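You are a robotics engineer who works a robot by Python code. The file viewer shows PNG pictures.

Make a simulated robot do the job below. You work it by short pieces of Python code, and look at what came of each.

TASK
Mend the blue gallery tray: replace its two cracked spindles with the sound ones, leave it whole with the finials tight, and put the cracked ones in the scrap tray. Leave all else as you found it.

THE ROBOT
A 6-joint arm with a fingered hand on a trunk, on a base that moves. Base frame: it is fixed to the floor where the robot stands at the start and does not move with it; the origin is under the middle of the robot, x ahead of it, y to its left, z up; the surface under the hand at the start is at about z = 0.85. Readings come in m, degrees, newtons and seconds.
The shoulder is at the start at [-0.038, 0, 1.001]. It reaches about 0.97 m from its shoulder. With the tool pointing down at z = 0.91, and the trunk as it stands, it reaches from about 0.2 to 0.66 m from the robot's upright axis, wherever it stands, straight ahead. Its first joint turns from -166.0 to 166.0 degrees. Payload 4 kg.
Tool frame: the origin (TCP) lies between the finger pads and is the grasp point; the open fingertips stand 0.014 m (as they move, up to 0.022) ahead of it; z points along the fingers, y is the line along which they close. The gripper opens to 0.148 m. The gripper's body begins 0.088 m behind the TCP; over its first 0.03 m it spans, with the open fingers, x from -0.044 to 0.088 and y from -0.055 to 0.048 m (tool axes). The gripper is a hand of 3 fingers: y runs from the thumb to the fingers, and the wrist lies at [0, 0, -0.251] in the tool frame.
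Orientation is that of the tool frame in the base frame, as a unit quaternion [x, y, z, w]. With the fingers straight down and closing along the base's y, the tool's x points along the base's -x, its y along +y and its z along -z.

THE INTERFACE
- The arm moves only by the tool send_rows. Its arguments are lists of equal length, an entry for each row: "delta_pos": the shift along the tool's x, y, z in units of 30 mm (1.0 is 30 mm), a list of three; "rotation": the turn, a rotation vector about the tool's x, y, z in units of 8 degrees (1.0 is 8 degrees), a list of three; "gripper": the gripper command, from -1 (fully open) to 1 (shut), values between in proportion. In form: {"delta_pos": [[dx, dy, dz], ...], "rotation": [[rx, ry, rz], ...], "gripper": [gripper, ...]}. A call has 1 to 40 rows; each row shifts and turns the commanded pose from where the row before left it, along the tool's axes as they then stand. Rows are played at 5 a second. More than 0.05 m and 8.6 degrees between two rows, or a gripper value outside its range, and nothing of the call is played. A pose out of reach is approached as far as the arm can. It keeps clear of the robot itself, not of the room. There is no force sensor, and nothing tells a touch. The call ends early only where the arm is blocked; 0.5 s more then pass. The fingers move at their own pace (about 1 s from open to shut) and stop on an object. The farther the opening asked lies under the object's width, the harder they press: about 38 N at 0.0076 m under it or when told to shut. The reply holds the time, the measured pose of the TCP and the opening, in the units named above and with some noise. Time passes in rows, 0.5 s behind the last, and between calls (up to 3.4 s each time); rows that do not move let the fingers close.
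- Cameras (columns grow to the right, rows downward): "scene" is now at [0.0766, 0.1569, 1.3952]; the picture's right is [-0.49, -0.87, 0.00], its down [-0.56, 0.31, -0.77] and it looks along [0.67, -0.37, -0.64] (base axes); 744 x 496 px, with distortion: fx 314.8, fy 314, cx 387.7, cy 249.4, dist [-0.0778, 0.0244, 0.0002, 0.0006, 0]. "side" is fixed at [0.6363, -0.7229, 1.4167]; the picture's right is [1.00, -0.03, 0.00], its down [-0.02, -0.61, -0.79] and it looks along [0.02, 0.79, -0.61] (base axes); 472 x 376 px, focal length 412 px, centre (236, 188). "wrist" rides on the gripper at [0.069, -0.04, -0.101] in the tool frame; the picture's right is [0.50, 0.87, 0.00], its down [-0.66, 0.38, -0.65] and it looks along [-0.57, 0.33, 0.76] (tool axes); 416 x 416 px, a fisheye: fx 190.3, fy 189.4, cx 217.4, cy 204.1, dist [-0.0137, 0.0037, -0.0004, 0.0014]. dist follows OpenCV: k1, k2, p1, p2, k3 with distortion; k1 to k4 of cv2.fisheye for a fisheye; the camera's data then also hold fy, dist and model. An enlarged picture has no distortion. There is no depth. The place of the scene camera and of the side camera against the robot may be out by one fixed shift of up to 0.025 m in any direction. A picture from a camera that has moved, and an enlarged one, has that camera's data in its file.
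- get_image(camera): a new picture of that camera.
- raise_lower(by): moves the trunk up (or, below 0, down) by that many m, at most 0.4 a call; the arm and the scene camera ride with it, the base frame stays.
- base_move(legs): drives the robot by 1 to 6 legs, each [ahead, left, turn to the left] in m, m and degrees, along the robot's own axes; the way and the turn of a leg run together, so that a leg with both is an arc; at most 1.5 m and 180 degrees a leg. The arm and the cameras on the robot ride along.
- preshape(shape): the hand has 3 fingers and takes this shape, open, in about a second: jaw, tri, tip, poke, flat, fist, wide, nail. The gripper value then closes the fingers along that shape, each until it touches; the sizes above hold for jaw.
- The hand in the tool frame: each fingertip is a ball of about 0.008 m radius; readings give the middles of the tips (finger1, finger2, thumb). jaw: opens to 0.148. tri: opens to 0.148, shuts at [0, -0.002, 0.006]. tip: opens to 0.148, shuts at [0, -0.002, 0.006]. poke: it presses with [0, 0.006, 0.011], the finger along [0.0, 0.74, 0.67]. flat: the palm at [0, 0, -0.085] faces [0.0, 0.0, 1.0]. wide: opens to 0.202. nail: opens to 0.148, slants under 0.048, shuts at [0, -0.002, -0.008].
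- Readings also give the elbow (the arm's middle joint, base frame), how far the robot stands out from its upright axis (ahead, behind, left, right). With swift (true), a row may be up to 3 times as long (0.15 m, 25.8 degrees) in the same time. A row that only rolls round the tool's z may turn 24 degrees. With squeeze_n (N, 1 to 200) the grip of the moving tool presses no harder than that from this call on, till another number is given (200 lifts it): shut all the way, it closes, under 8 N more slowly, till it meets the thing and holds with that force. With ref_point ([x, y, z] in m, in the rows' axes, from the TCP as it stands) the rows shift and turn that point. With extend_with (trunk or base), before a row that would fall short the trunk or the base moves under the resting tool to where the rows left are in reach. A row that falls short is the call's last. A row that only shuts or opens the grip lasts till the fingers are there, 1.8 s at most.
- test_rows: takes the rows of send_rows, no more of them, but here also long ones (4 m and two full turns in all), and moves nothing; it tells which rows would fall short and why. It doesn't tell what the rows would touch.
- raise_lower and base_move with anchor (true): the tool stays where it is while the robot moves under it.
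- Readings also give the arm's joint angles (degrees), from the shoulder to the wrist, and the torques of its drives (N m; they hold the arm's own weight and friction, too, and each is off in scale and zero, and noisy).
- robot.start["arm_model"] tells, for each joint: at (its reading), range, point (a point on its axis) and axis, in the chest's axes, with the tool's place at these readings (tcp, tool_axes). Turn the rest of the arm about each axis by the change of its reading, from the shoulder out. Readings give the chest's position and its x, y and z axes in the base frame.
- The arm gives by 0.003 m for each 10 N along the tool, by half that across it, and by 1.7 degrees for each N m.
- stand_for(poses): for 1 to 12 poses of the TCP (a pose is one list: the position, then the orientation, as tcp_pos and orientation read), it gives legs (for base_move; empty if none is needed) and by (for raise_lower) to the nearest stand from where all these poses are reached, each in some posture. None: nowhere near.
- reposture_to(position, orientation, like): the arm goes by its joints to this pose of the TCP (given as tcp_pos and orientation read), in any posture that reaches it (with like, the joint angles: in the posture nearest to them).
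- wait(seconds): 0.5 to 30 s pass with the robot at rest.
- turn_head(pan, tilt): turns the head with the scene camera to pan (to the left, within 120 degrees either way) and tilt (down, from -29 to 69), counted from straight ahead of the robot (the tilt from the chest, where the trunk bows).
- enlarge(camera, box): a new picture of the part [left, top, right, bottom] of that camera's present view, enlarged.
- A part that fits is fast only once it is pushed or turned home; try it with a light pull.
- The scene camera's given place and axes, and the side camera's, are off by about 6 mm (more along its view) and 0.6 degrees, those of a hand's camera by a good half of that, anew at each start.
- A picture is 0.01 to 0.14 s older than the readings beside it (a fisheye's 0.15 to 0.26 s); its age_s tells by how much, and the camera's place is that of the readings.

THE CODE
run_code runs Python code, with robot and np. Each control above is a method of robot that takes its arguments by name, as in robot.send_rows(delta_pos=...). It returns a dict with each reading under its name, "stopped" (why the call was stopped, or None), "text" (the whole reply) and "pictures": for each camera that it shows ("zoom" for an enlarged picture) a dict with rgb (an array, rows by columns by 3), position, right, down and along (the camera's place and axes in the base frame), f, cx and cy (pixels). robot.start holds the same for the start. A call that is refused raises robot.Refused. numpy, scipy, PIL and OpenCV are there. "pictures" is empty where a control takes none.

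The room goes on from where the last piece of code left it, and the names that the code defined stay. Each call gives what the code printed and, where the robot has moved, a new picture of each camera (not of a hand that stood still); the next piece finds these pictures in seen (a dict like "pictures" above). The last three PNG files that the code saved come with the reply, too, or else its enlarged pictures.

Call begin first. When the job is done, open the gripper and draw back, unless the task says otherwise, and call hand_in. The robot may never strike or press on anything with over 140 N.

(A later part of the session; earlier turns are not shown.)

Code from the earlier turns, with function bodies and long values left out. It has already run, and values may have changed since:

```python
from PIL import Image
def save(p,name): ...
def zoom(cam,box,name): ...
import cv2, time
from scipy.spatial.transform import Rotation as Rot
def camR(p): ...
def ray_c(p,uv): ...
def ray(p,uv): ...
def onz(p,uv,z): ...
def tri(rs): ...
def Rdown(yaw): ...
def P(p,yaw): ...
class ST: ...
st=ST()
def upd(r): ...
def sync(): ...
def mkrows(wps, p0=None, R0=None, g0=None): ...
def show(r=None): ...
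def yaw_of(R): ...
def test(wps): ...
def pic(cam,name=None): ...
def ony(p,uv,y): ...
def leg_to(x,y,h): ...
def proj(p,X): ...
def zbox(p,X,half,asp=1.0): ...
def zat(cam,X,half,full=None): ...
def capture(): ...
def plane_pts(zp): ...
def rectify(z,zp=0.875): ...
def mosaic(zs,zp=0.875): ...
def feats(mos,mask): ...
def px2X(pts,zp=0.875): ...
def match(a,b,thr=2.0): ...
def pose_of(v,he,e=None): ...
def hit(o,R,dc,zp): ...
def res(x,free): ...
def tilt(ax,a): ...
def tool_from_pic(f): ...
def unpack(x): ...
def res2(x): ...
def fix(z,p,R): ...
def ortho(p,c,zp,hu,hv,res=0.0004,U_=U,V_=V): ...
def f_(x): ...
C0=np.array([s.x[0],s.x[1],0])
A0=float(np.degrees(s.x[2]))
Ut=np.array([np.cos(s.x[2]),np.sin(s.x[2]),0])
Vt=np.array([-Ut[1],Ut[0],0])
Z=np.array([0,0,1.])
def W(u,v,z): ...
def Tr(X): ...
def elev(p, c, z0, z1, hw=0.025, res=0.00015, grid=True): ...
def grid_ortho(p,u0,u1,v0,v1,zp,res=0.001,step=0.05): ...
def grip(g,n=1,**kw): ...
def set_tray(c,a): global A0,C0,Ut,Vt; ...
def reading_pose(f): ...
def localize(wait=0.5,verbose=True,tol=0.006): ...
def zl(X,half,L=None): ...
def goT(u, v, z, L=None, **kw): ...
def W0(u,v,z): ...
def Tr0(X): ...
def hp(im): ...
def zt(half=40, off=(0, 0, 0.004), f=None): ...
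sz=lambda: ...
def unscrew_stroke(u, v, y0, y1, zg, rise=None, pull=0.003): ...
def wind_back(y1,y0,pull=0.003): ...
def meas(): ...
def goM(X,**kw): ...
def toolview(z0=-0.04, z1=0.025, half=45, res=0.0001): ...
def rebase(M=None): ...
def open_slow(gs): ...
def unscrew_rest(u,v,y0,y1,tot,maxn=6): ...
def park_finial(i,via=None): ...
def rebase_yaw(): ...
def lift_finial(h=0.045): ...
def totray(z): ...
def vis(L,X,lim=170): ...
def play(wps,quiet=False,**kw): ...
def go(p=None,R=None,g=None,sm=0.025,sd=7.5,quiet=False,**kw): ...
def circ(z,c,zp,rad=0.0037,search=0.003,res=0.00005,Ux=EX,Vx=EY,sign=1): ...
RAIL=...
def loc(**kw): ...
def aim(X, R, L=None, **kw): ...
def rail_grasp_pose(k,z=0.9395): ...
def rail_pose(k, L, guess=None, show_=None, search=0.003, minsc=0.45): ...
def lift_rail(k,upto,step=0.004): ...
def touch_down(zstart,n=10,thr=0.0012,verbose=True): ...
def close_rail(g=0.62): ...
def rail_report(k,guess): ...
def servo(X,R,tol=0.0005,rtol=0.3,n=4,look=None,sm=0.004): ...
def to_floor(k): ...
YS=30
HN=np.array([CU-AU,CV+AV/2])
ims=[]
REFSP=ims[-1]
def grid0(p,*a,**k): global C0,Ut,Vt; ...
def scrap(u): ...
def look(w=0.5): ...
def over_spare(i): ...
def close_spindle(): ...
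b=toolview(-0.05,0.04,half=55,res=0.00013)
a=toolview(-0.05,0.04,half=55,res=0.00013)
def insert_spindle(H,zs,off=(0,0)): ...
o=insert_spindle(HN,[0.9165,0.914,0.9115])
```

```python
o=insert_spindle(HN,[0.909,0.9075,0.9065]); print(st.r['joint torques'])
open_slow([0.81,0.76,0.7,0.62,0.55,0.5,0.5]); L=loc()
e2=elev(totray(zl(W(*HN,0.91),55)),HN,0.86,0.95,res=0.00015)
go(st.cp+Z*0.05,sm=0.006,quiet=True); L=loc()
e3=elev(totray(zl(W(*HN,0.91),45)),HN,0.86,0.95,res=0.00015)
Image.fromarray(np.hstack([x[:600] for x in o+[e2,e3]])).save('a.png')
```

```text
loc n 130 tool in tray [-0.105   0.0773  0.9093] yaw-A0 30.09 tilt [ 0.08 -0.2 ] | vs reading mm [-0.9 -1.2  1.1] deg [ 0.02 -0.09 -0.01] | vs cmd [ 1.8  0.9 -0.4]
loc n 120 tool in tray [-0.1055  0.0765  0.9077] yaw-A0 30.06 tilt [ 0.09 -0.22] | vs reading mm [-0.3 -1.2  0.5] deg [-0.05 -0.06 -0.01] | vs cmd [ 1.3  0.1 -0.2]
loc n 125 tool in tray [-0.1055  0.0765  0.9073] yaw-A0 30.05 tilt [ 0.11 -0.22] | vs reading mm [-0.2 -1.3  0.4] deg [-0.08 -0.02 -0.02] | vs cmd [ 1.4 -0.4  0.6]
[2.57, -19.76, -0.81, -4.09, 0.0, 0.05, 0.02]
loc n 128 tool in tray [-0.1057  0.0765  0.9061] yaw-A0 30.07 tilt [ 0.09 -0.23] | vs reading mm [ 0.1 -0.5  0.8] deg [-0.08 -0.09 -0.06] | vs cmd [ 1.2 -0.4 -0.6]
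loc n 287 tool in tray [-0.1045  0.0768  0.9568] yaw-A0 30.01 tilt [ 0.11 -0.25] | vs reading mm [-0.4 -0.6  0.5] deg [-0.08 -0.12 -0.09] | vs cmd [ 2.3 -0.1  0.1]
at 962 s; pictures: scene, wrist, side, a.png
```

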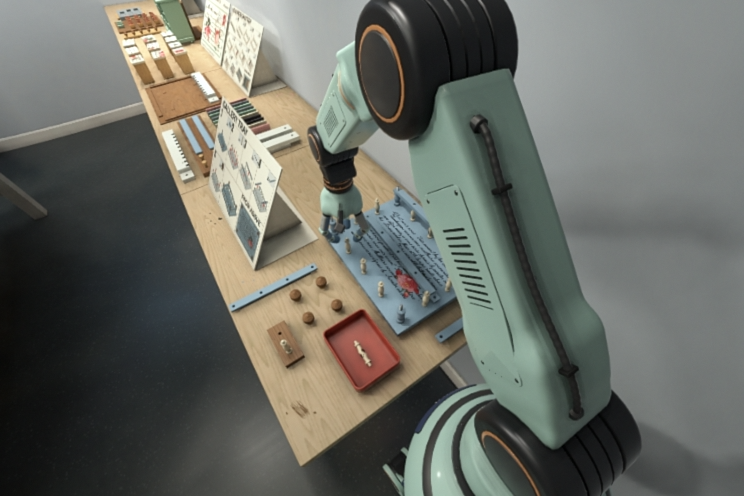

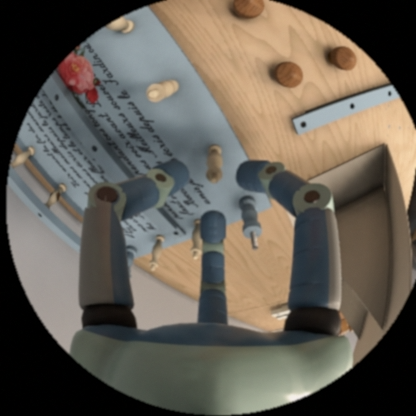

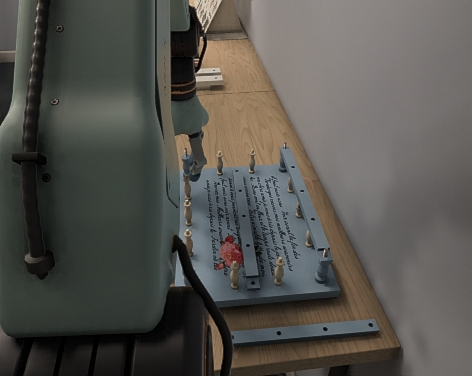

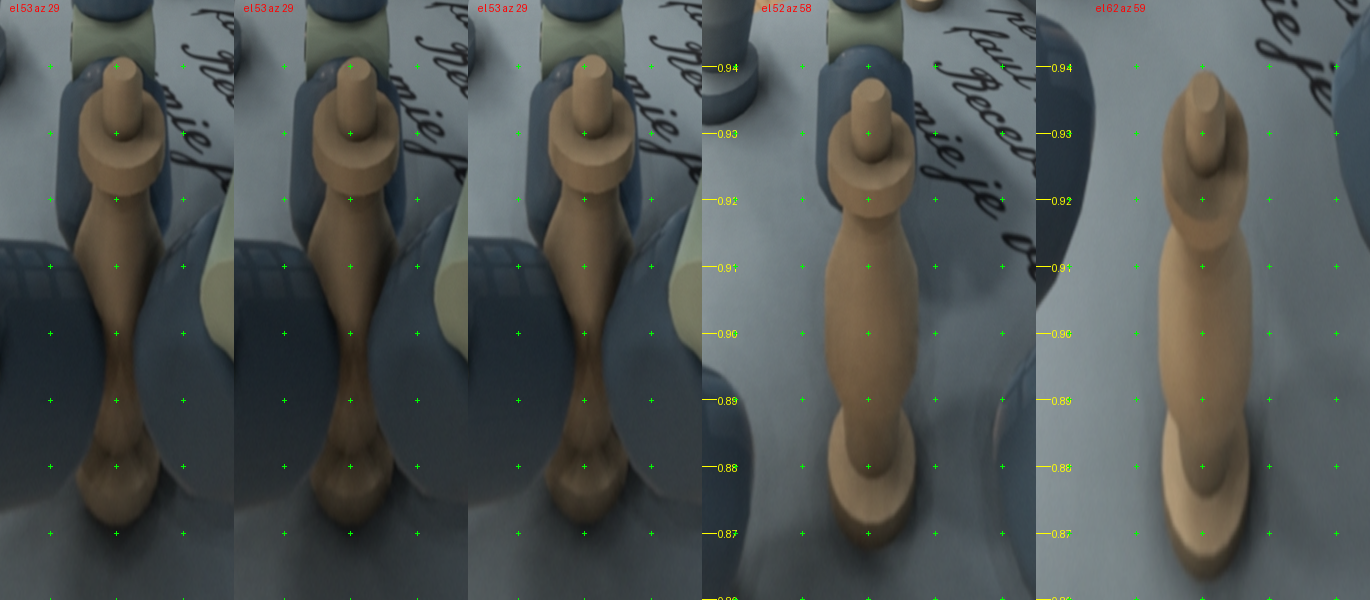

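```python
def pose_for_rail(k,c,e,dz):
    # hand pose that grips rail k lying at centre c (top face), direction e
    a=np.degrees(np.arctan2(e[1],e[0])); R=Rdown(a if RAIL[k]['yaw']==0 else a-180)
    return np.array(c)+R.apply([0,0.0063,0])+Z*dz,R
def regrip(k,c,e,dz=0.003,hover=0.03):
    ex=np.array([-1.,0,0]) if RAIL[k]['yaw']==0 else np.array([1.,0,0])
    X,R=pose_for_rail(k,c,e,dz)
    go(X+Z*hover,R,g=0.3,sm=0.01,quiet=True); M=look()
    rp=rail_pose(k,M,guess=(M['R'].inv().apply(c-M['p']),M['R'].inv().apply(e)),search=0.004)
    for h in (0.004,0,0):
        X,R=pose_for_rail(k,rp['c'],rp['e'],dz)
        d=X+Z*h-M['p']; er=(R*M['R'].inv()).as_rotvec(degrees=True)
        gn=1.0 if np.linalg.norm(d)>0.003 else 0.7
        go(st.cp+gn*d,Rot.from_rotvec(np.where(np.abs(er)>0.25,0.7*er,0),degrees=True)*st.cR,sm=0.004,quiet=True); M=look()
        rp=rail_pose(k,M,guess=(M['R'].inv().apply(rp['c']-M['p']),M['R'].inv().apply(rp['e'])))
    close_rail(0.605)
    go(st.cp+Z*0.008,sm=0.002,quiet=True); look(1.0)
    rp=rail_report(k,(np.array([0,-0.0063,0.004]),ex)); RAIL[k]['hand']=rp['hand']; return rp
go(st.cp*[1,1,0]+Z*1.0,sm=0.012,quiet=True)
go(W(0.006,0,1.0),Rdown(A0-90),g=0.3,quiet=True); rebase(look()); rebase_yaw()
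cT,eT=RAIL['N']['parkT']
rp=regrip('N',W(*cT),W(*eT)-C0)
save(zat('side',st.p,50),'a.png')
```

```text
yaw rebased 0.16
rail N 4 holes, rms 0.14 in hand c mm [ 1.64 -5.74 32.46] yaw 0.09 pitch -0.18 | ends in tray [-0.0053 -0.1549  0.8907] [0.0022 0.1537 0.8901]
rail N 3 holes, rms 0.14 in hand c mm [-1.85 -6.18  7.24] yaw 0.07 pitch 0.32 | ends in tray [-0.0048 -0.1545  0.8911] [0.003  0.1541 0.8907]
rail N 3 holes, rms 0.25 in hand c mm [ 0.14 -6.3   3.71] yaw 0.08 pitch 0.11 | ends in tray [-0.005  -0.1545  0.8905] [0.003  0.1541 0.8896]
rail N 3 holes, rms 0.19 in hand c mm [ 0.15 -6.3   3.72] yaw 0.07 pitch 0.10 | ends in tray [-0.005  -0.1545  0.8905] [0.0029 0.1541 0.8896]
closed 0.0299 [[0.0147, 0.0106, 0.0042], [-0.0141, 0.0098, 0.0039], [0.0, -0.0232, 0.0043]]
rail: too few holes
Traceback (most recent call last):
  File "code83", line 22, in <module>
    rp=regrip('N',W(*cT),W(*eT)-C0)
  File "code83", line 18, in regrip
    rp=rail_report(k,(np.array([0,-0.0063,0.004]),ex)); RAIL[k]['hand']=rp['hand']; return rp
  File "code65", line 3, in rail_report
    print('   tips',st.r['fingertips'],'tips below top edge mm %.1f'%((tips[:,2].mean()-rp['hand'][0][2])*1000),'tcp z %.4f'%M['p'][2]); return rp
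                                                                                        ~~^^^^^^^^
TypeError: 'NoneType' object is not subscriptable
at 979 s; pictures: scene, wrist, side, 2792_zoom.png, 2793_zoom.png, 2794_zoom.png
```

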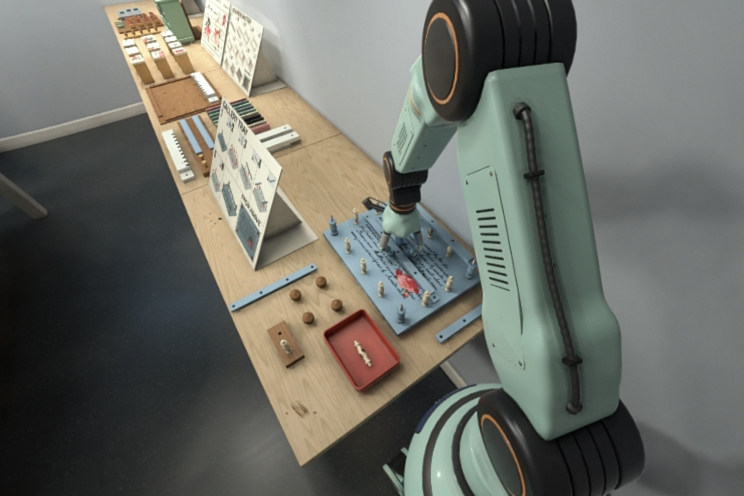

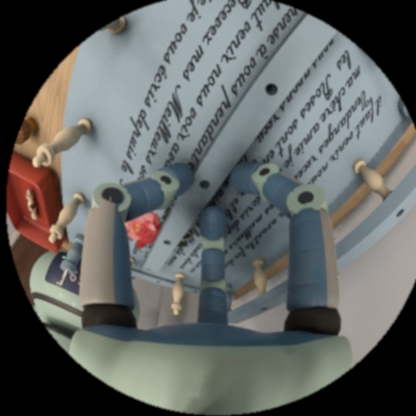

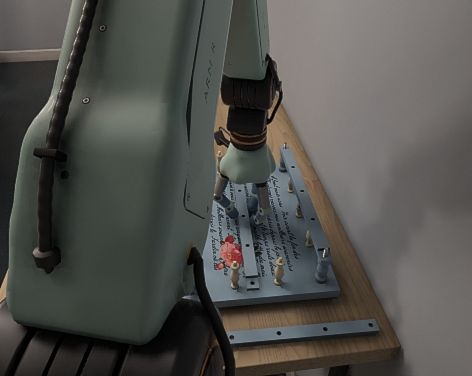

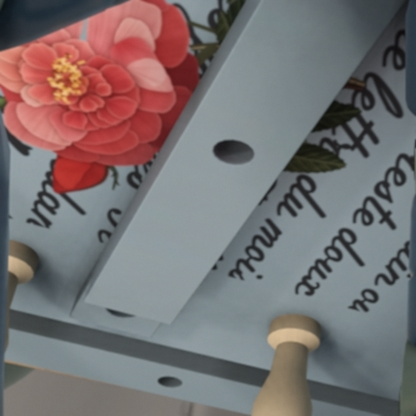

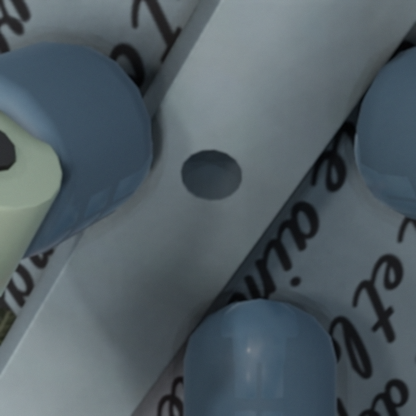

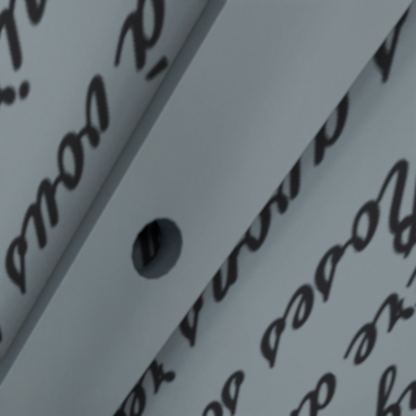

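```python
def seat_hand(k,c,e,dz=0.0042,g=0.3,its=(0.004,0,0),dy=0.0):
    M=look()
    rp=rail_pose(k,M,guess=(M['R'].inv().apply(c-M['p']),M['R'].inv().apply(e)),search=0.004)
    for h in its:
        X,R=pose_for_rail(k,rp['c'],rp['e'],dz); X=X+R.apply([0,dy,0])
        d=X+Z*h-M['p']; er=(R*M['R'].inv()).as_rotvec(degrees=True)
        gn=1.0 if np.linalg.norm(d)>0.003 else 0.7
        go(st.cp+gn*d,Rot.from_rotvec(np.where(np.abs(er)>0.25,0.7*er,0),degrees=True)*st.cR,sm=0.004,quiet=True); M=look()
        rp=rail_pose(k,M,guess=(M['R'].inv().apply(rp['c']-M['p']),M['R'].inv().apply(rp['e'])))
    return rp
def rail_report(k,guess):
    M=meas(); rp=rail_pose(k,M,guess=guess); tips=np.array(st.r['fingertips'])
    print('   tips',st.r['fingertips'],'op',st.op,'tcp z %.4f'%M['p'][2],'' if rp is None else 'tips below top edge mm %.1f'%((tips[:,2].mean()-rp['hand'][0][2])*1000)); return rp
EXL=np.array([1.,0,0]); GL=(np.array([0,-0.0063,0.004]),EXL)
open_slow([0.5,0.4,0.35,0.35])
rp=seat_hand('N',W(-0.001,-0.0002,0.8905),W(*eT)-C0); cN,eN=rp['c'],rp['e']
grip(0.48,5); rail_report('N',GL)
r=grip(1.0,1,squeeze_n=3); print(r['clock'],r['opening'],r['fingertips']); rail_report('N',GL)
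r=grip(1.0,3,squeeze_n=6); rail_report('N',GL)
go(st.cp+Z*0.003,sm=0.001,quiet=True); look(); rail_report('N',GL)
go(st.cp+Z*0.005,sm=0.001,quiet=True); look(); rail_report('N',GL)
save(zat('side',st.p,40),'a.png')
```

```text
rail N 4 holes, rms 0.27 in hand c mm [-0.1  -6.69 11.28] yaw 0.10 pitch 0.19 | ends in tray [-0.0064 -0.1541  0.8906] [0.0018 0.1545 0.889 ]
rail N 3 holes, rms 0.21 in hand c mm [-0.13 -6.63  8.27] yaw 0.10 pitch 0.08 | ends in tray [-0.0066 -0.1543  0.891 ] [0.0013 0.1543 0.8905]
rail N 3 holes, rms 0.11 in hand c mm [ 1.13 -5.84  3.71] yaw 0.09 pitch 0.11 | ends in tray [-0.0063 -0.1539  0.8909] [0.0017 0.1547 0.8898]
rail N 3 holes, rms 0.14 in hand c mm [ 0.26 -6.42  3.64] yaw 0.09 pitch 0.07 | ends in tray [-0.0069 -0.1549  0.89  ] [0.0012 0.1537 0.8892]
rail N 3 holes, rms 0.15 in hand c mm [ 0.24 -6.5   3.67] yaw 0.05 pitch 0.09 | ends in tray [-0.0069 -0.1549  0.89  ] [0.001  0.1537 0.8891]
   tips [[0.0231, 0.014, 0.0058], [-0.0226, 0.0135, 0.0065], [0.0004, -0.0276, 0.0058]] op 0.0386 tcp z 0.8932 tips below top edge mm 2.4
986.6 0.025 [[0.0165, 0.0097, 0.0065], [-0.0162, 0.0108, 0.0054], [0.0006, -0.0223, 0.0054]]
rail N 3 holes, rms 0.06 in hand c mm [ 0.67 -6.76  3.63] yaw 0.38 pitch 0.08 | ends in tray [-0.0081 -0.1545  0.8899] [0.0016 0.1541 0.8891]
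   tips [[0.0165, 0.0097, 0.0065], [-0.0162, 0.0108, 0.0054], [0.0006, -0.0223, 0.0054]] op 0.025 tcp z 0.8931 tips below top edge mm 2.1
rail N 3 holes, rms 0.24 in hand c mm [ 0.6  -6.52  3.05] yaw 0.38 pitch 0.07 | ends in tray [-0.0078 -0.1546  0.8906] [0.0019 0.154  0.8897]
   tips [[0.0152, 0.0091, 0.0048], [-0.0137, 0.0101, 0.0053], [0.0006, -0.0223, 0.0054]] op 0.025 tcp z 0.8932 tips below top edge mm 2.1
rail N 3 holes, rms 0.17 in hand c mm [ 0.44 -7.39  3.36] yaw 1.00 pitch 0.37 | ends in tray [-0.0086 -0.1535  0.8962] [0.0043 0.155  0.8938]
   tips [[0.0142, 0.0094, 0.0043], [-0.0145, 0.0078, 0.0045], [0.0004, -0.0226, 0.0071]] op 0.0246 tcp z 0.8984 tips below top edge mm 1.9
rail N 3 holes, rms 0.17 in hand c mm [ 0.55 -7.44  3.34] yaw 0.36 pitch 0.23 | ends in tray [-0.0081 -0.1534  0.9008] [0.0013 0.1552 0.8993]
   tips [[0.0153, 0.0088, 0.0056], [-0.0151, 0.0089, 0.0052], [0.0005, -0.0231, 0.0063]] op 0.0246 tcp z 0.9034 tips below top edge mm 2.4
at 991 s; pictures: scene, wrist, side, a.png
```

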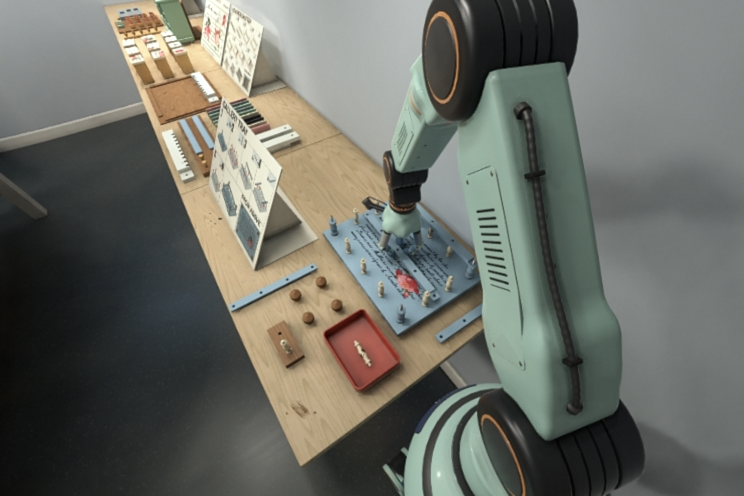

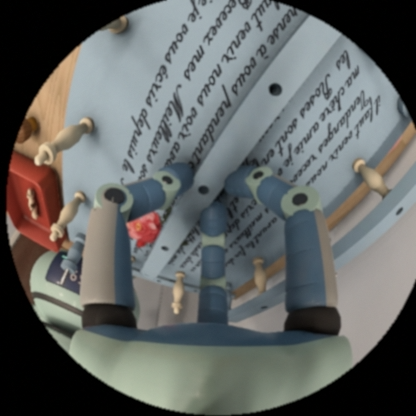

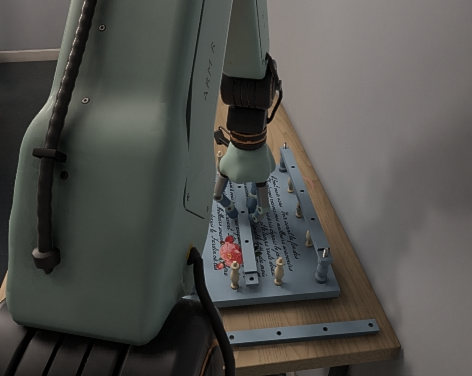

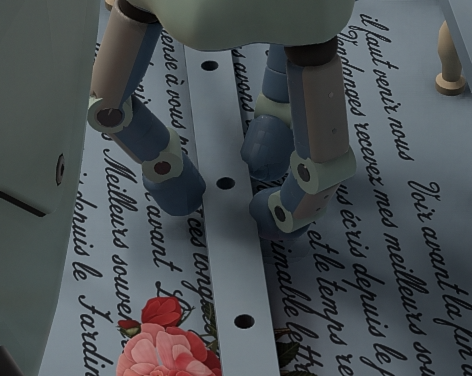

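```python
GL2=(np.array([0.0005,-0.0074,0.0033]),EXL)
for k in range(3):
    upd(robot.wait(seconds=15)); rail_report('N',GL2)
p_=st.cp.copy()
play([(p_+Z*0.01,None,None,0.005,5),(p_,None,None,0.005,5),(p_+Ut*0.006,None,None,0.003,5),(p_,None,None,0.003,5)],quiet=True); look(); rail_report('N',GL2)
```

```text
rail N 3 holes, rms 0.36 in hand c mm [ 0.52 -7.44  3.37] yaw 0.37 pitch 0.25 | ends in tray [-0.0081 -0.1534  0.9008] [0.0013 0.1551 0.8992]
   tips [[0.0153, 0.0088, 0.0056], [-0.0151, 0.0089, 0.0052], [0.0005, -0.0231, 0.0063]] op 0.0246 tcp z 0.9034 tips below top edge mm 2.3
rail N 3 holes, rms 0.26 in hand c mm [ 0.52 -7.46  3.36] yaw 0.37 pitch 0.24 | ends in tray [-0.0082 -0.1534  0.9008] [0.0013 0.1551 0.8992]
   tips [[0.0153, 0.0088, 0.0056], [-0.0151, 0.0089, 0.0052], [0.0005, -0.0231, 0.0063]] op 0.0246 tcp z 0.9034 tips below top edge mm 2.3
rail N 3 holes, rms 0.26 in hand c mm [ 0.52 -7.46  3.36] yaw 0.37 pitch 0.24 | ends in tray [-0.0082 -0.1534  0.9008] [0.0013 0.1551 0.8992]
   tips [[0.0153, 0.0088, 0.0056], [-0.0151, 0.0089, 0.0052], [0.0005, -0.0231, 0.0063]] op 0.0246 tcp z 0.9034 tips below top edge mm 2.3
rail N 3 holes, rms 0.21 in hand c mm [ 0.56 -7.46  3.3 ] yaw 0.35 pitch 0.21 | ends in tray [-0.0088 -0.1521  0.9007] [0.0006 0.1565 0.8993]
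   tips [[0.0153, 0.0088, 0.0056], [-0.0151, 0.0089, 0.0052], [0.0005, -0.0231, 0.0063]] op 0.0246 tcp z 0.9033 tips below top edge mm 2.4
at 1038 s; pictures: scene, wrist, side, 2884_zoom.png, 2885_zoom.png, 2886_zoom.png
```

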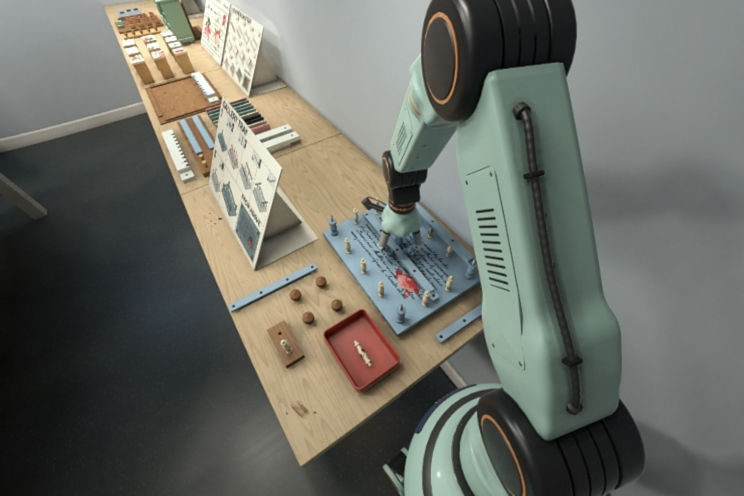

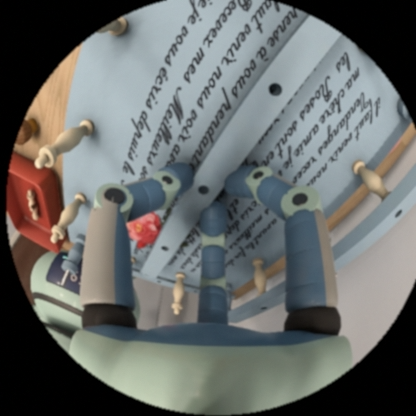

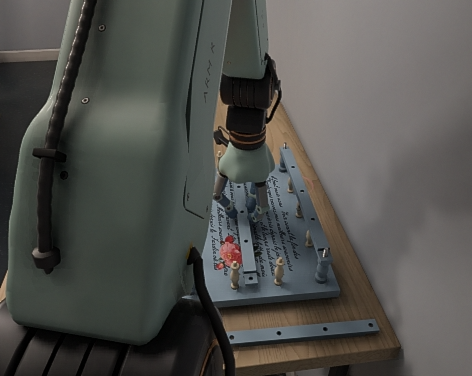

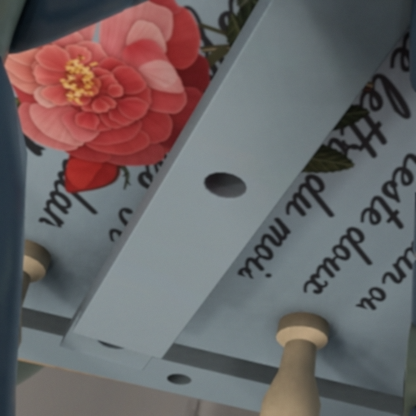

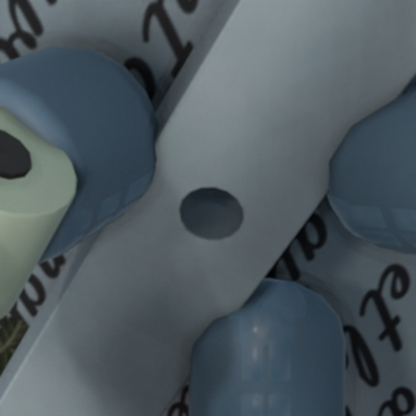

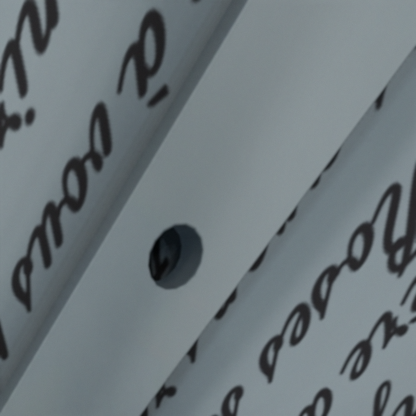

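```python
RAIL['N']['hand']=(np.array([0.00054,-0.00746,0.0033]),np.array([1,0.0062,0.0038]))
def rail_target(k,ztop):
    # hand pose that puts the held rail level over its place, top face at ztop
    r=RAIL[k]; ch,eh=r['hand']; R0=Rdown(A0+r['yaw']); et=r['e'][0]*Ut+r['e'][1]*Vt
    e=R0.apply(eh/np.linalg.norm(eh)); ax=np.cross(e,et)
    R=Rot.from_rotvec(et*r.get('roll',0.0))*Rot.from_rotvec(ax)*R0
    return W(*r['c'],ztop)-R.apply(ch),R
def strip(k,L,rp,s0,s1,res=0.00008):
    # flattened view of the top face between stations s0..s1
    e=rp['e']; n=np.cross(Z,e); n/=np.linalg.norm(n); c=rp['c']+e*(s0+s1)/2
    z=zl(c,40,L); a,b=np.meshgrid(np.arange(-0.018,0.018,res),np.arange((s1-s0)/2,-(s1-s0)/2,-res))
    X=c-a[...,None]*n+b[...,None]*e; uv=proj(z,X.reshape(-1,3)).reshape(a.shape+(2,)).astype(np.float32)
    im=cv2.remap(z['rgb'],uv[...,0],uv[...,1],cv2.INTER_CUBIC)
    d=z['position']-rp['c']; lat=-(d@n); h=d[2]
    for x in (-0.01,0.01): cv2.line(im,(int((x+0.018)/res),0),(int((x+0.018)/res),25),(0,255,0),1)
    xe=np.sign(lat)*0.01; xb=lat+(xe-lat)*h/(h+0.012)
    cv2.line(im,(int((xb+0.018)/res),0),(int((xb+0.018)/res),50),(255,0,0),1)
    prof=im[im.shape[0]//4:].astype(float).mean((0,2)); return im,xb,lat,h
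go(st.cp*[1,1,0]+Z*0.985,sm=0.006,quiet=True)
X,R=rail_target('N',0.975); go(X,R,sm=0.008,sd=1,quiet=True)
L=loc(); set_tray(*L['tray']); L=loc(wait=0); rp=rail_pose('N',L); RAIL['N']['hand']=rp['hand']
im,xb,lat,h=strip('N',L,rp,0.05,0.09); print(xb,lat,h); Image.fromarray(im).save('a.png')
save(zat('scene',W(-0.1,-0.12,0.95),35),'b.png')
```

```text
loc n 501 tool in tray [-0.0995 -0.0009  0.9777] yaw-A0 -90.01 tilt [-0.16  0.27] | vs reading mm [-1.  -0.3  1.4] deg [-0.05 -0.   -0.02] | vs cmd [-1.7 -0.7 -0.6]
loc n 524 tool in tray [-0.0996 -0.0009  0.9777] yaw-A0 -90.02 tilt [-0.14  0.3 ] | vs reading mm [-0.1 -0.   1.4] deg [-0.02 -0.02 -0.01] | vs cmd [-0.8 -0.4 -0.6]
rail N 3 holes, rms 0.21 in hand c mm [ 0.54 -7.47  3.47] yaw 0.30 pitch 0.33 | ends in tray [-0.1079 -0.1547  0.9743] [-0.1062  0.154   0.9742]
-0.012120251212988837 -0.03022035255120984 0.10244126485015526
at 1045 s; pictures: scene, wrist, side, a.png, b.png
```

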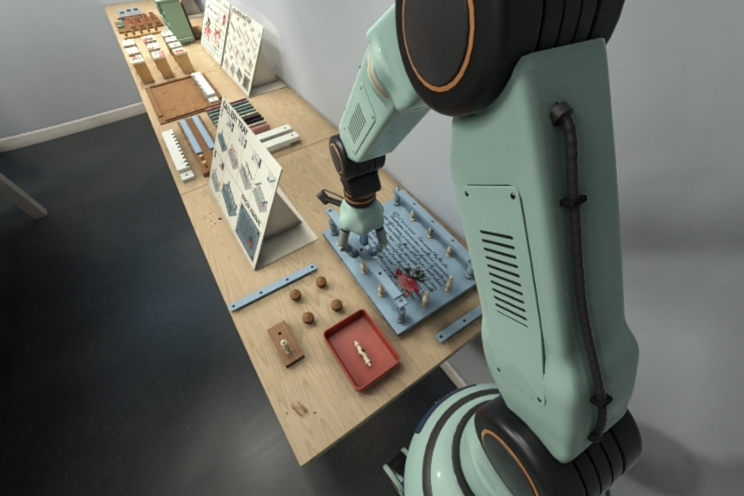

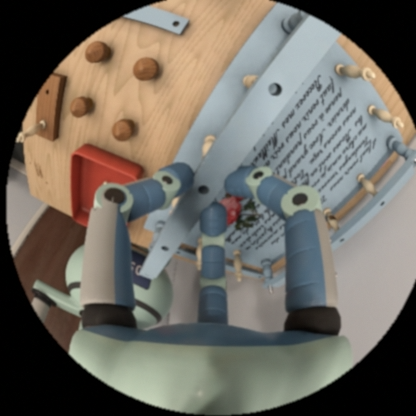

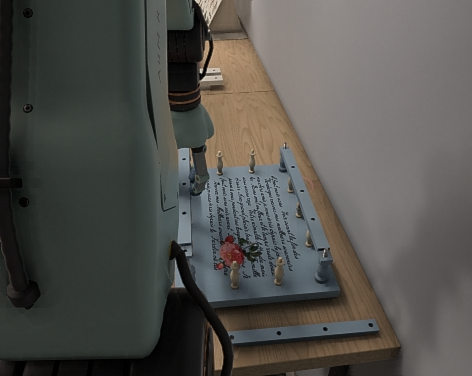

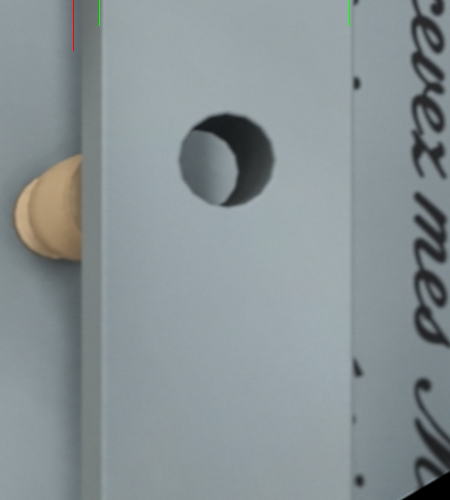

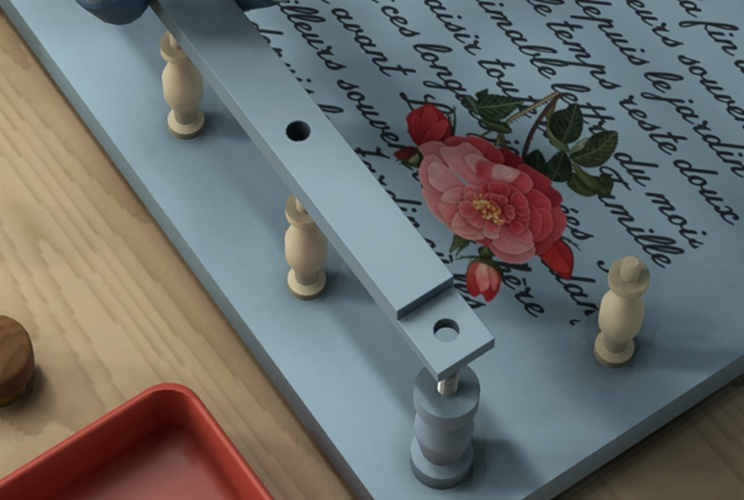

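```python
RAIL['N']['roll']=np.radians(2.8)
def rail_err(k,ztop,verbose=True):
    r=RAIL[k]; L=loc(verbose=False); rp=rail_pose(k,L)
    if rp is not None and rp['n']>=3: r['hand']=rp['hand']
    else: print('   (using the last seat)')
    c=L['p']+L['R'].apply(r['hand'][0]); e=L['R'].apply(r['hand'][1]); et=r['e'][0]*Ut+r['e'][1]*Vt
    ends=[(c+s*e-W(*r['c'],ztop)-s*et) for s in (r['s'][0],r['s'][-1])]
    ends=np.array([[d@Ut,d@Vt,d[2]] for d in ends])
    if verbose: print('   end errors mm (u,v,z)',np.round(ends[0]*1000,2),np.round(ends[1]*1000,2))
    return L,c,W(*r['c'],ztop)-c,np.cross(e,et),ends
def rail_move(c,dp,drot,sm=0.002):
    # turn about the rail's centre and shift
    dR=Rot.from_rotvec(drot); L=st.L
    go(st.cp+dp+(dR.apply(L['p']-c)-(L['p']-c)),dR*st.cR,sm=sm,sd=1,quiet=True)
def rail_servo(k,ztop,tol=0.0006,ztol=0.001,n=6):
    for i in range(n+1):
        L,c,dp,dr,ends=rail_err(k,ztop)
        if (np.hypot(ends[:,0],ends[:,1]).max()<tol and np.abs(ends[:,2]).max()<ztol) or i==n: break
        gn=np.where(np.abs(dp)>0.002,1.0,0.6)
        h=abs(RAIL[k]['s'][0]); dr=np.where(np.abs(dr)*h>np.array([ztol,ztol,tol])*0.5,dr*0.6,0)
        rail_move(c,np.where(np.abs(dp)>0.0002,gn*dp,0),dr)
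    return ends
X,R=rail_target('N',0.970); aim(X,R,sm=0.003,sd=1,quiet=True)
ends=rail_servo('N',0.9645)
rp=rail_pose('N',st.L); im,xb,lat,h=strip('N',st.L,rp,0.05,0.09); Image.fromarray(im).save('a.png')
save(zat('scene',W(-0.1,-0.13,0.945),30),'b.png')
```

```text
rail N 3 holes, rms 0.28 in hand c mm [ 0.57 -7.49  3.35] yaw 0.26 pitch 0.27 | ends in tray [-0.1037 -0.1537  0.9699] [-0.1047  0.155   0.9702]
   end errors mm (u,v,z) [1.5  0.46 5.37] [0.52 0.45 5.75]
rail N 3 holes, rms 0.14 in hand c mm [ 0.57 -7.48  3.35] yaw 0.26 pitch 0.26 | ends in tray [-0.1042 -0.1543  0.9644] [-0.1052  0.1544  0.9648]
   end errors mm (u,v,z) [ 0.96 -0.13 -0.13] [ 0.05 -0.13  0.26]
rail N 4 holes, rms 0.43 in hand c mm [ 0.59 -7.51  3.45] yaw 0.35 pitch 0.37 | ends in tray [-0.1054 -0.1537  0.9644] [-0.1058  0.155   0.9644]
   end errors mm (u,v,z) [-0.17  0.45 -0.09] [-0.64  0.45 -0.12]
rail N 3 holes, rms 0.18 in hand c mm [ 0.58 -7.49  3.39] yaw 0.27 pitch 0.28 | ends in tray [-0.1051 -0.1537  0.9651] [-0.106   0.155   0.9654]
   end errors mm (u,v,z) [0.13 0.45 0.61] [-0.85  0.45  0.93]
rail N 3 holes, rms 0.20 in hand c mm [ 0.55 -7.48  3.45] yaw 0.26 pitch 0.32 | ends in tray [-0.105  -0.1538  0.9651] [-0.106   0.1549  0.9652]
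   end errors mm (u,v,z) [0.16 0.41 0.6 ] [-0.83  0.41  0.71]
rail N 4 holes, rms 0.41 in hand c mm [ 0.55 -7.52  3.45] yaw 0.34 pitch 0.36 | ends in tray [-0.1059 -0.1543  0.9641] [-0.1038  0.1544  0.9641]
   end errors mm (u,v,z) [-0.7  -0.06 -0.37] [ 1.42 -0.07 -0.44]
rail N 3 holes, rms 0.14 in hand c mm [ 0.58 -7.48  3.39] yaw 0.29 pitch 0.30 | ends in tray [-0.1044 -0.1542  0.9638] [-0.1052  0.1545  0.964 ]
   end errors mm (u,v,z) [ 0.83 -0.04 -0.69] [-0.   -0.04 -0.52]
rail N 3 holes, rms 0.19 in hand c mm [ 0.59 -7.48  3.4 ] yaw 0.27 pitch 0.28 | ends in tray [-0.1043 -0.1542  0.9638] [-0.1053  0.1545  0.964 ]
at 1052 s; pictures: scene, wrist, side, a.png, b.png
```

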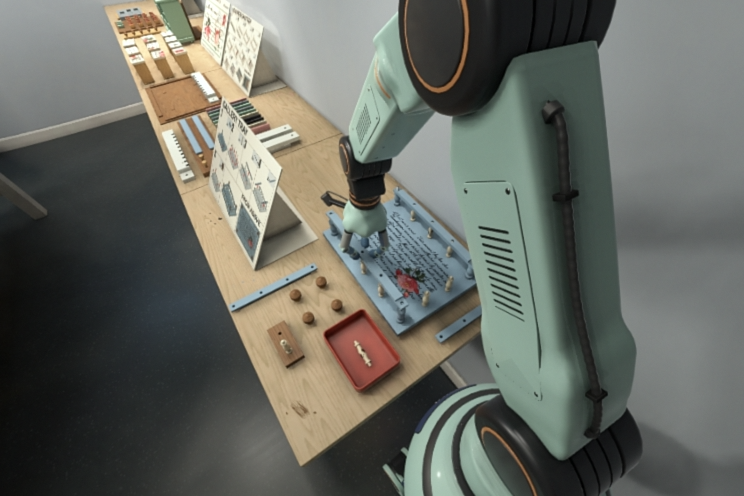

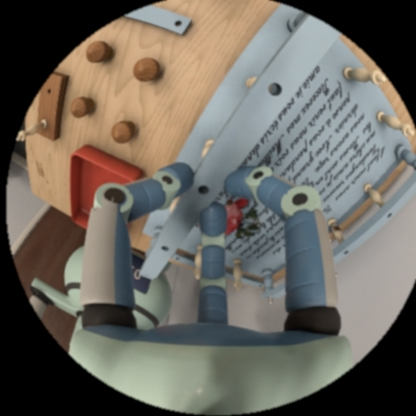

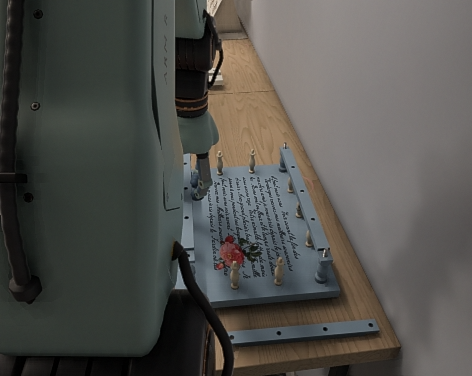

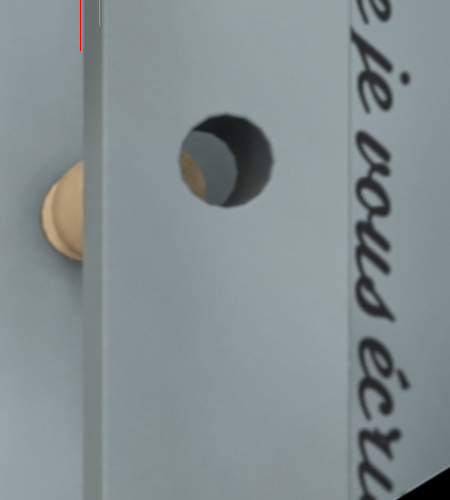

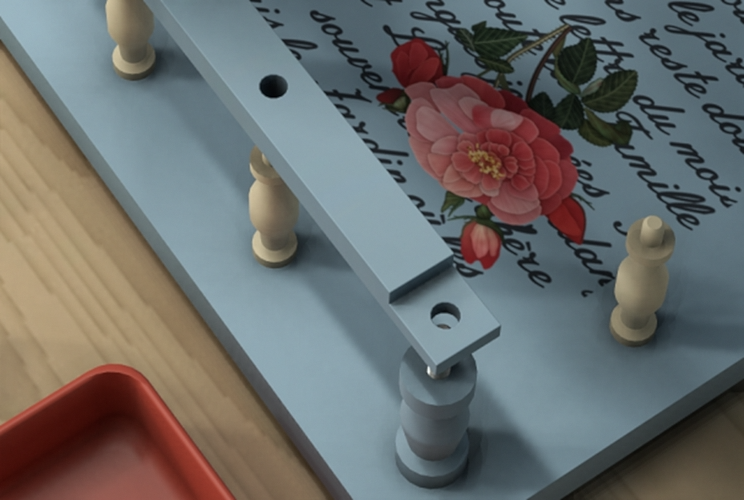

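```python
def lower_rail(k,zs,latg=0.5):
    r=RAIL[k]; h0=r['hand'][0].copy(); e0=r['hand'][1].copy()
    L,c,dp,dr,ends=rail_err(k,zs[0],verbose=False)
    for z_ in zs:
        dp=W(*r['c'],z_)-c; dp[:2]=np.where(np.abs(dp[:2])>0.0003,latg*dp[:2],0); dp[2]=max(dp[2],-0.004)
        rail_move(c,dp,np.zeros(3),sm=0.001)
        L,c,dp,dr,ends=rail_err(k,z_)
        sh=r['hand'][0]-h0; dpitch=np.degrees(r['hand'][1][2]-e0[2])
        if sh[2]<-0.0015 or abs(dpitch)>0.6 or ends[:,2].max()>0.0025:
            print('RESISTS',sh,dpitch,st.r['joint torques']); return False
    return True
ok=lower_rail('N',[0.9615,0.959,0.9565,0.9535,0.951])
save(zat('scene',W(-0.1,-0.11,0.94),35),'b.png')
```

```text
rail N 4 holes, rms 0.26 in hand c mm [ 0.59 -7.5   3.43] yaw 0.32 pitch 0.34 | ends in tray [-0.1044 -0.1542  0.9639] [-0.1051  0.1545  0.9639]
rail N 3 holes, rms 0.29 in hand c mm [ 0.55 -7.49  3.43] yaw 0.25 pitch 0.31 | ends in tray [-0.1045 -0.1547  0.962 ] [-0.1056  0.154   0.9622]
   end errors mm (u,v,z) [ 0.71 -0.55  0.54] [-0.37 -0.55  0.69]
rail N 3 holes, rms 0.09 in hand c mm [ 0.58 -7.48  3.39] yaw 0.36 pitch -0.06 | ends in tray [-0.1058 -0.1541  0.9588] [-0.1061  0.1546  0.9611]
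   end errors mm (u,v,z) [-0.58  0.07 -0.2 ] [-0.87  0.06  2.08]
rail N 3 holes, rms 0.04 in hand c mm [ 0.57 -7.44  3.39] yaw 0.29 pitch 0.19 | ends in tray [-0.1049 -0.1542  0.9553] [-0.1058  0.1545  0.9561]
   end errors mm (u,v,z) [ 0.26 -0.01 -1.17] [-0.6  -0.01 -0.44]
rail N 3 holes, rms 0.05 in hand c mm [ 0.58 -7.45  3.38] yaw 0.28 pitch 0.22 | ends in tray [-0.1042 -0.1547  0.9528] [-0.1051  0.154   0.9537]
   end errors mm (u,v,z) [ 0.99 -0.51 -0.66] [ 0.14 -0.51  0.2 ]
rail N 3 holes, rms 0.10 in hand c mm [ 0.56 -7.43  3.41] yaw 0.46 pitch 0.22 | ends in tray [-0.1059 -0.1538  0.9506] [-0.1058  0.1549  0.9512]
   end errors mm (u,v,z) [-0.73  0.43 -0.44] [-0.58  0.43  0.21]
at 1060 s; pictures: scene, wrist, side, b.png
```

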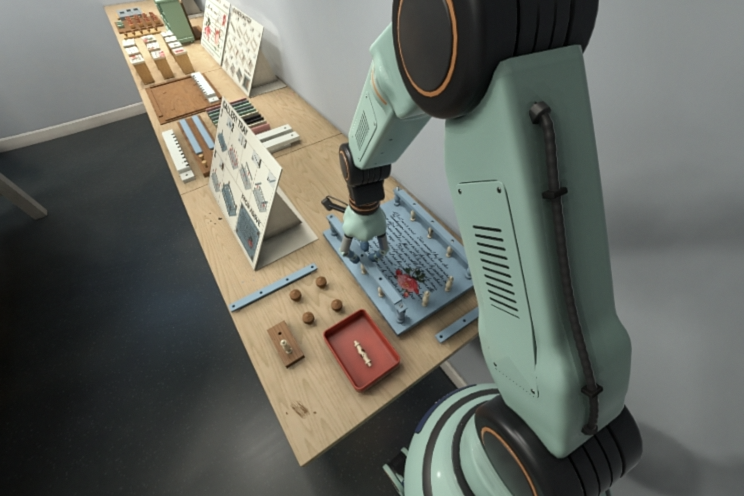

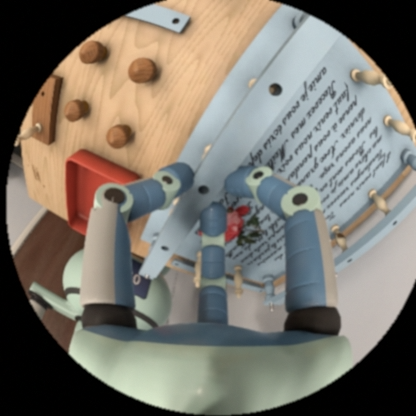

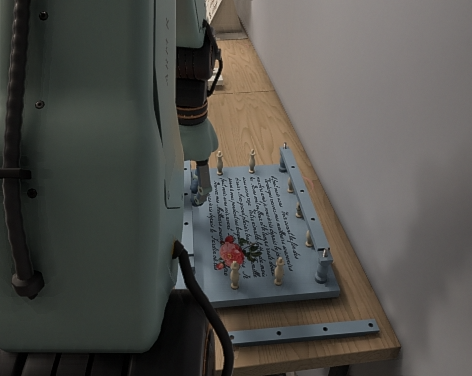

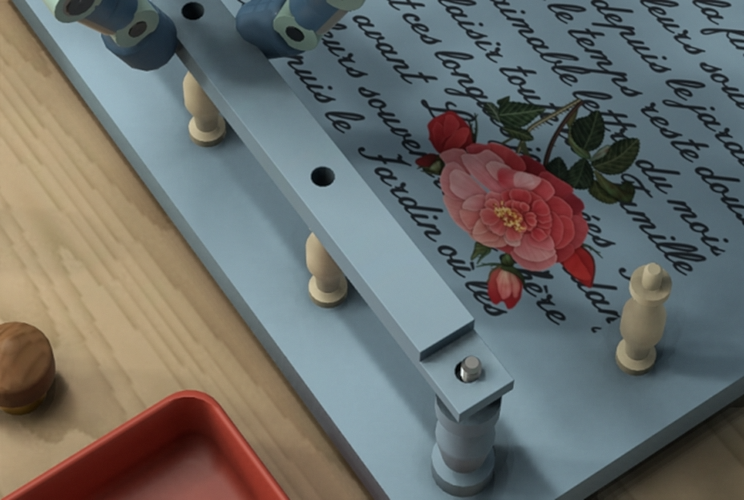

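```python
ok=lower_rail('N',[0.9485,0.946,0.9435,0.9415,0.9405])
rp=rail_pose('N',st.L,show_='a.png')
save(zat('scene',W(-0.1,0.0,0.93),60),'b.png')
```

```text
rail N 3 holes, rms 0.09 in hand c mm [ 0.56 -7.45  3.41] yaw 0.41 pitch 0.20 | ends in tray [-0.1058 -0.1538  0.9505] [-0.106   0.1549  0.9512]
rail N 3 holes, rms 0.00 in hand c mm [ 0.55 -7.4   3.41] yaw 0.43 pitch 0.17 | ends in tray [-0.1058 -0.1538  0.9486] [-0.1059  0.1549  0.9495]
   end errors mm (u,v,z) [-0.65  0.43  0.12] [-0.68  0.43  1.  ]
rail N 3 holes, rms 0.11 in hand c mm [ 0.58 -7.44  3.38] yaw 0.26 pitch 0.24 | ends in tray [-0.1046 -0.1542  0.9451] [-0.1055  0.1545  0.946 ]
   end errors mm (u,v,z) [ 0.57 -0.01 -0.88] [-0.34 -0.01  0.03]
rail N 3 holes, rms 0.14 in hand c mm [ 0.57 -7.43  3.4 ] yaw 0.34 pitch 0.21 | ends in tray [-0.1053 -0.1548  0.9439] [-0.1058  0.1539  0.9446]
   end errors mm (u,v,z) [-0.11 -0.65  0.44] [-0.58 -0.65  1.13]
rail N 3 holes, rms 0.01 in hand c mm [ 0.57 -7.43  3.4 ] yaw 0.43 pitch 0.26 | ends in tray [-0.1058 -0.1535  0.941 ] [-0.1059  0.1552  0.9415]
   end errors mm (u,v,z) [-0.64  0.74 -0.46] [-0.69  0.74  0.01]
rail N 3 holes, rms 0.13 in hand c mm [ 0.71 -7.62  3.23] yaw 0.34 pitch 0.44 | ends in tray [-0.105  -0.1537  0.9412] [-0.1056  0.155   0.9408]
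   end errors mm (u,v,z) [0.15 0.52 0.74] [-0.42  0.52  0.32]
rail N 3 holes, rms 0.10 in hand c mm [ 0.71 -7.65  3.23] yaw 0.33 pitch 0.45 | ends in tray [-0.1051 -0.1537  0.9413] [-0.1057  0.155   0.9408]
at 1067 s; pictures: scene, wrist, side, a.png, b.png
```

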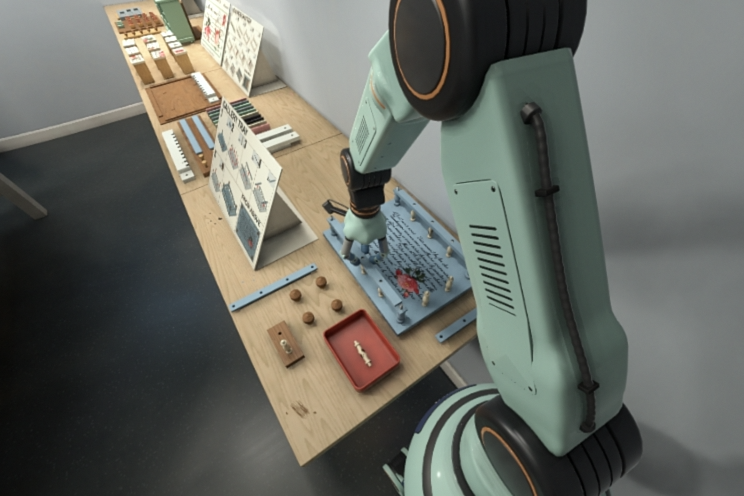

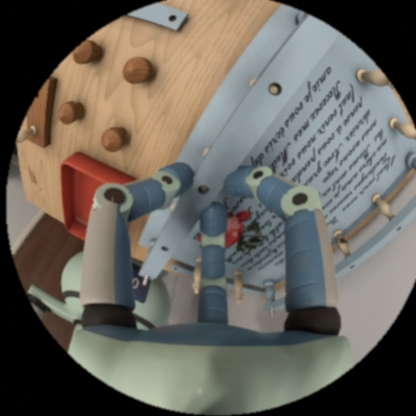

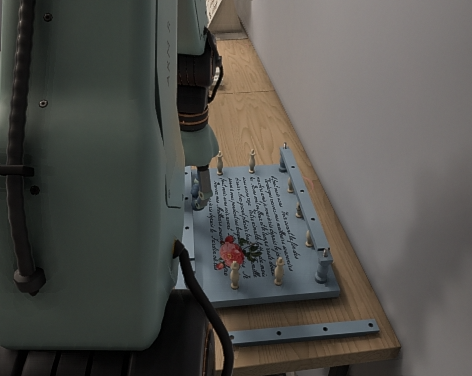

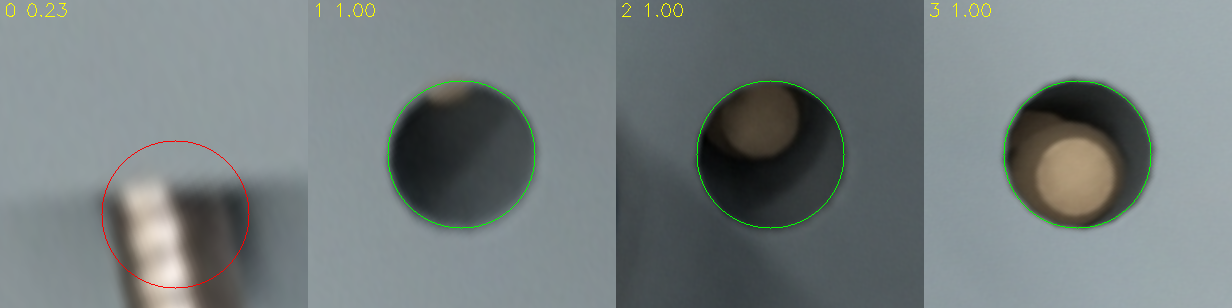

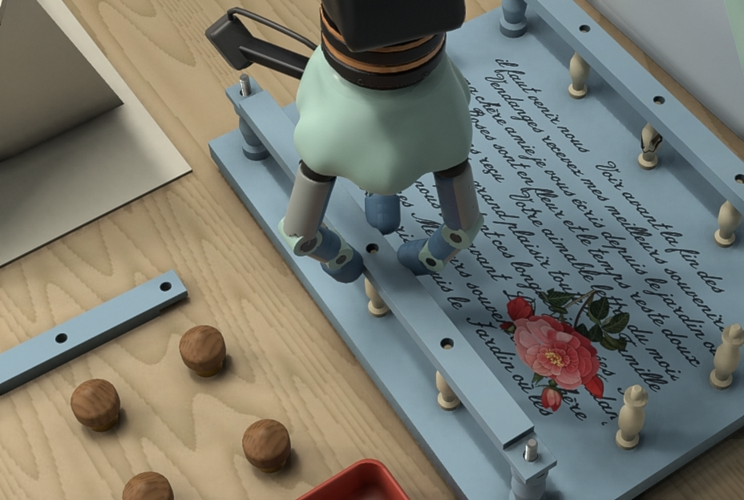

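```python
open_slow([0.62,0.56,0.5,0.42,0.34,0.3,0.3]); L=loc(); rp=rail_pose('N',L)
go(st.cp+Z*0.02,sm=0.004,quiet=True); go(st.cp*[1,1,0]+Z*1.0,Rdown(A0-90),sm=0.012,quiet=True); rebase(look())
X,R=rail_grasp_pose('F',0.939)
go(X+Z*0.06-Ut*0.02,R,g=0.27,sm=0.018,quiet=True); rebase(look()); rebase_yaw(); print(st.r['stands out'])
go(X+Z*0.025,R,sm=0.01,quiet=True); print(st.r['stands out'])
L=loc(); aim(X,R,sm=0.006,quiet=True)
L=servo(X,R); L=loc(wait=0); print(st.r['stands out'])
rp=rail_pose('F',L,show_='a.png')
```

```text
loc n 566 tool in tray [-0.0975 -0.0001  0.9428] yaw-A0 -89.57 tilt [-2.9   0.36] | vs reading mm [ 0.1  0.3 -0.1] deg [ 0.05  0.02 -0.08] | vs cmd [-1.2  0.9 -0.2]
rail N 3 holes, rms 0.20 in hand c mm [ 0.71 -8.08  2.38] yaw 0.33 pitch 0.46 | ends in tray [-0.1054 -0.1538  0.9411] [-0.1059  0.1549  0.9406]
yaw rebased 0.04
[0.537, 0.26, 0.356, 0.301]
[0.537, 0.26, 0.356, 0.318]
loc n 281 tool in tray [ 0.1083 -0.0003  0.9648] yaw-A0 -90.06 tilt [-0.32  0.04] | vs reading mm [-0.9 -1.   1. ] deg [ 0.15 -0.03 -0.05] | vs cmd [-1.8 -0.6  0.8]
servo 4 left mm [-0.27 -1.27 -0.07] deg [0.28 0.08 0.05]
loc n 410 tool in tray [0.1105 0.0014 0.939 ] yaw-A0 -90.04 tilt [ 0.03 -0.28] | vs reading mm [-0.8 -0.8  0.6] deg [-0.    0.05 -0.03] | vs cmd [-2.2  0.6  1.8]
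[0.54, 0.26, 0.356, 0.318]
rail F 3 holes, rms 0.10 in hand c mm [-1.82 -5.95 -2.05] yaw -0.02 pitch -0.24 | ends in tray [ 0.1045 -0.1547  0.9412] [0.1046 0.154  0.941 ]
at 1083 s; pictures: scene, wrist, side, a.png
```

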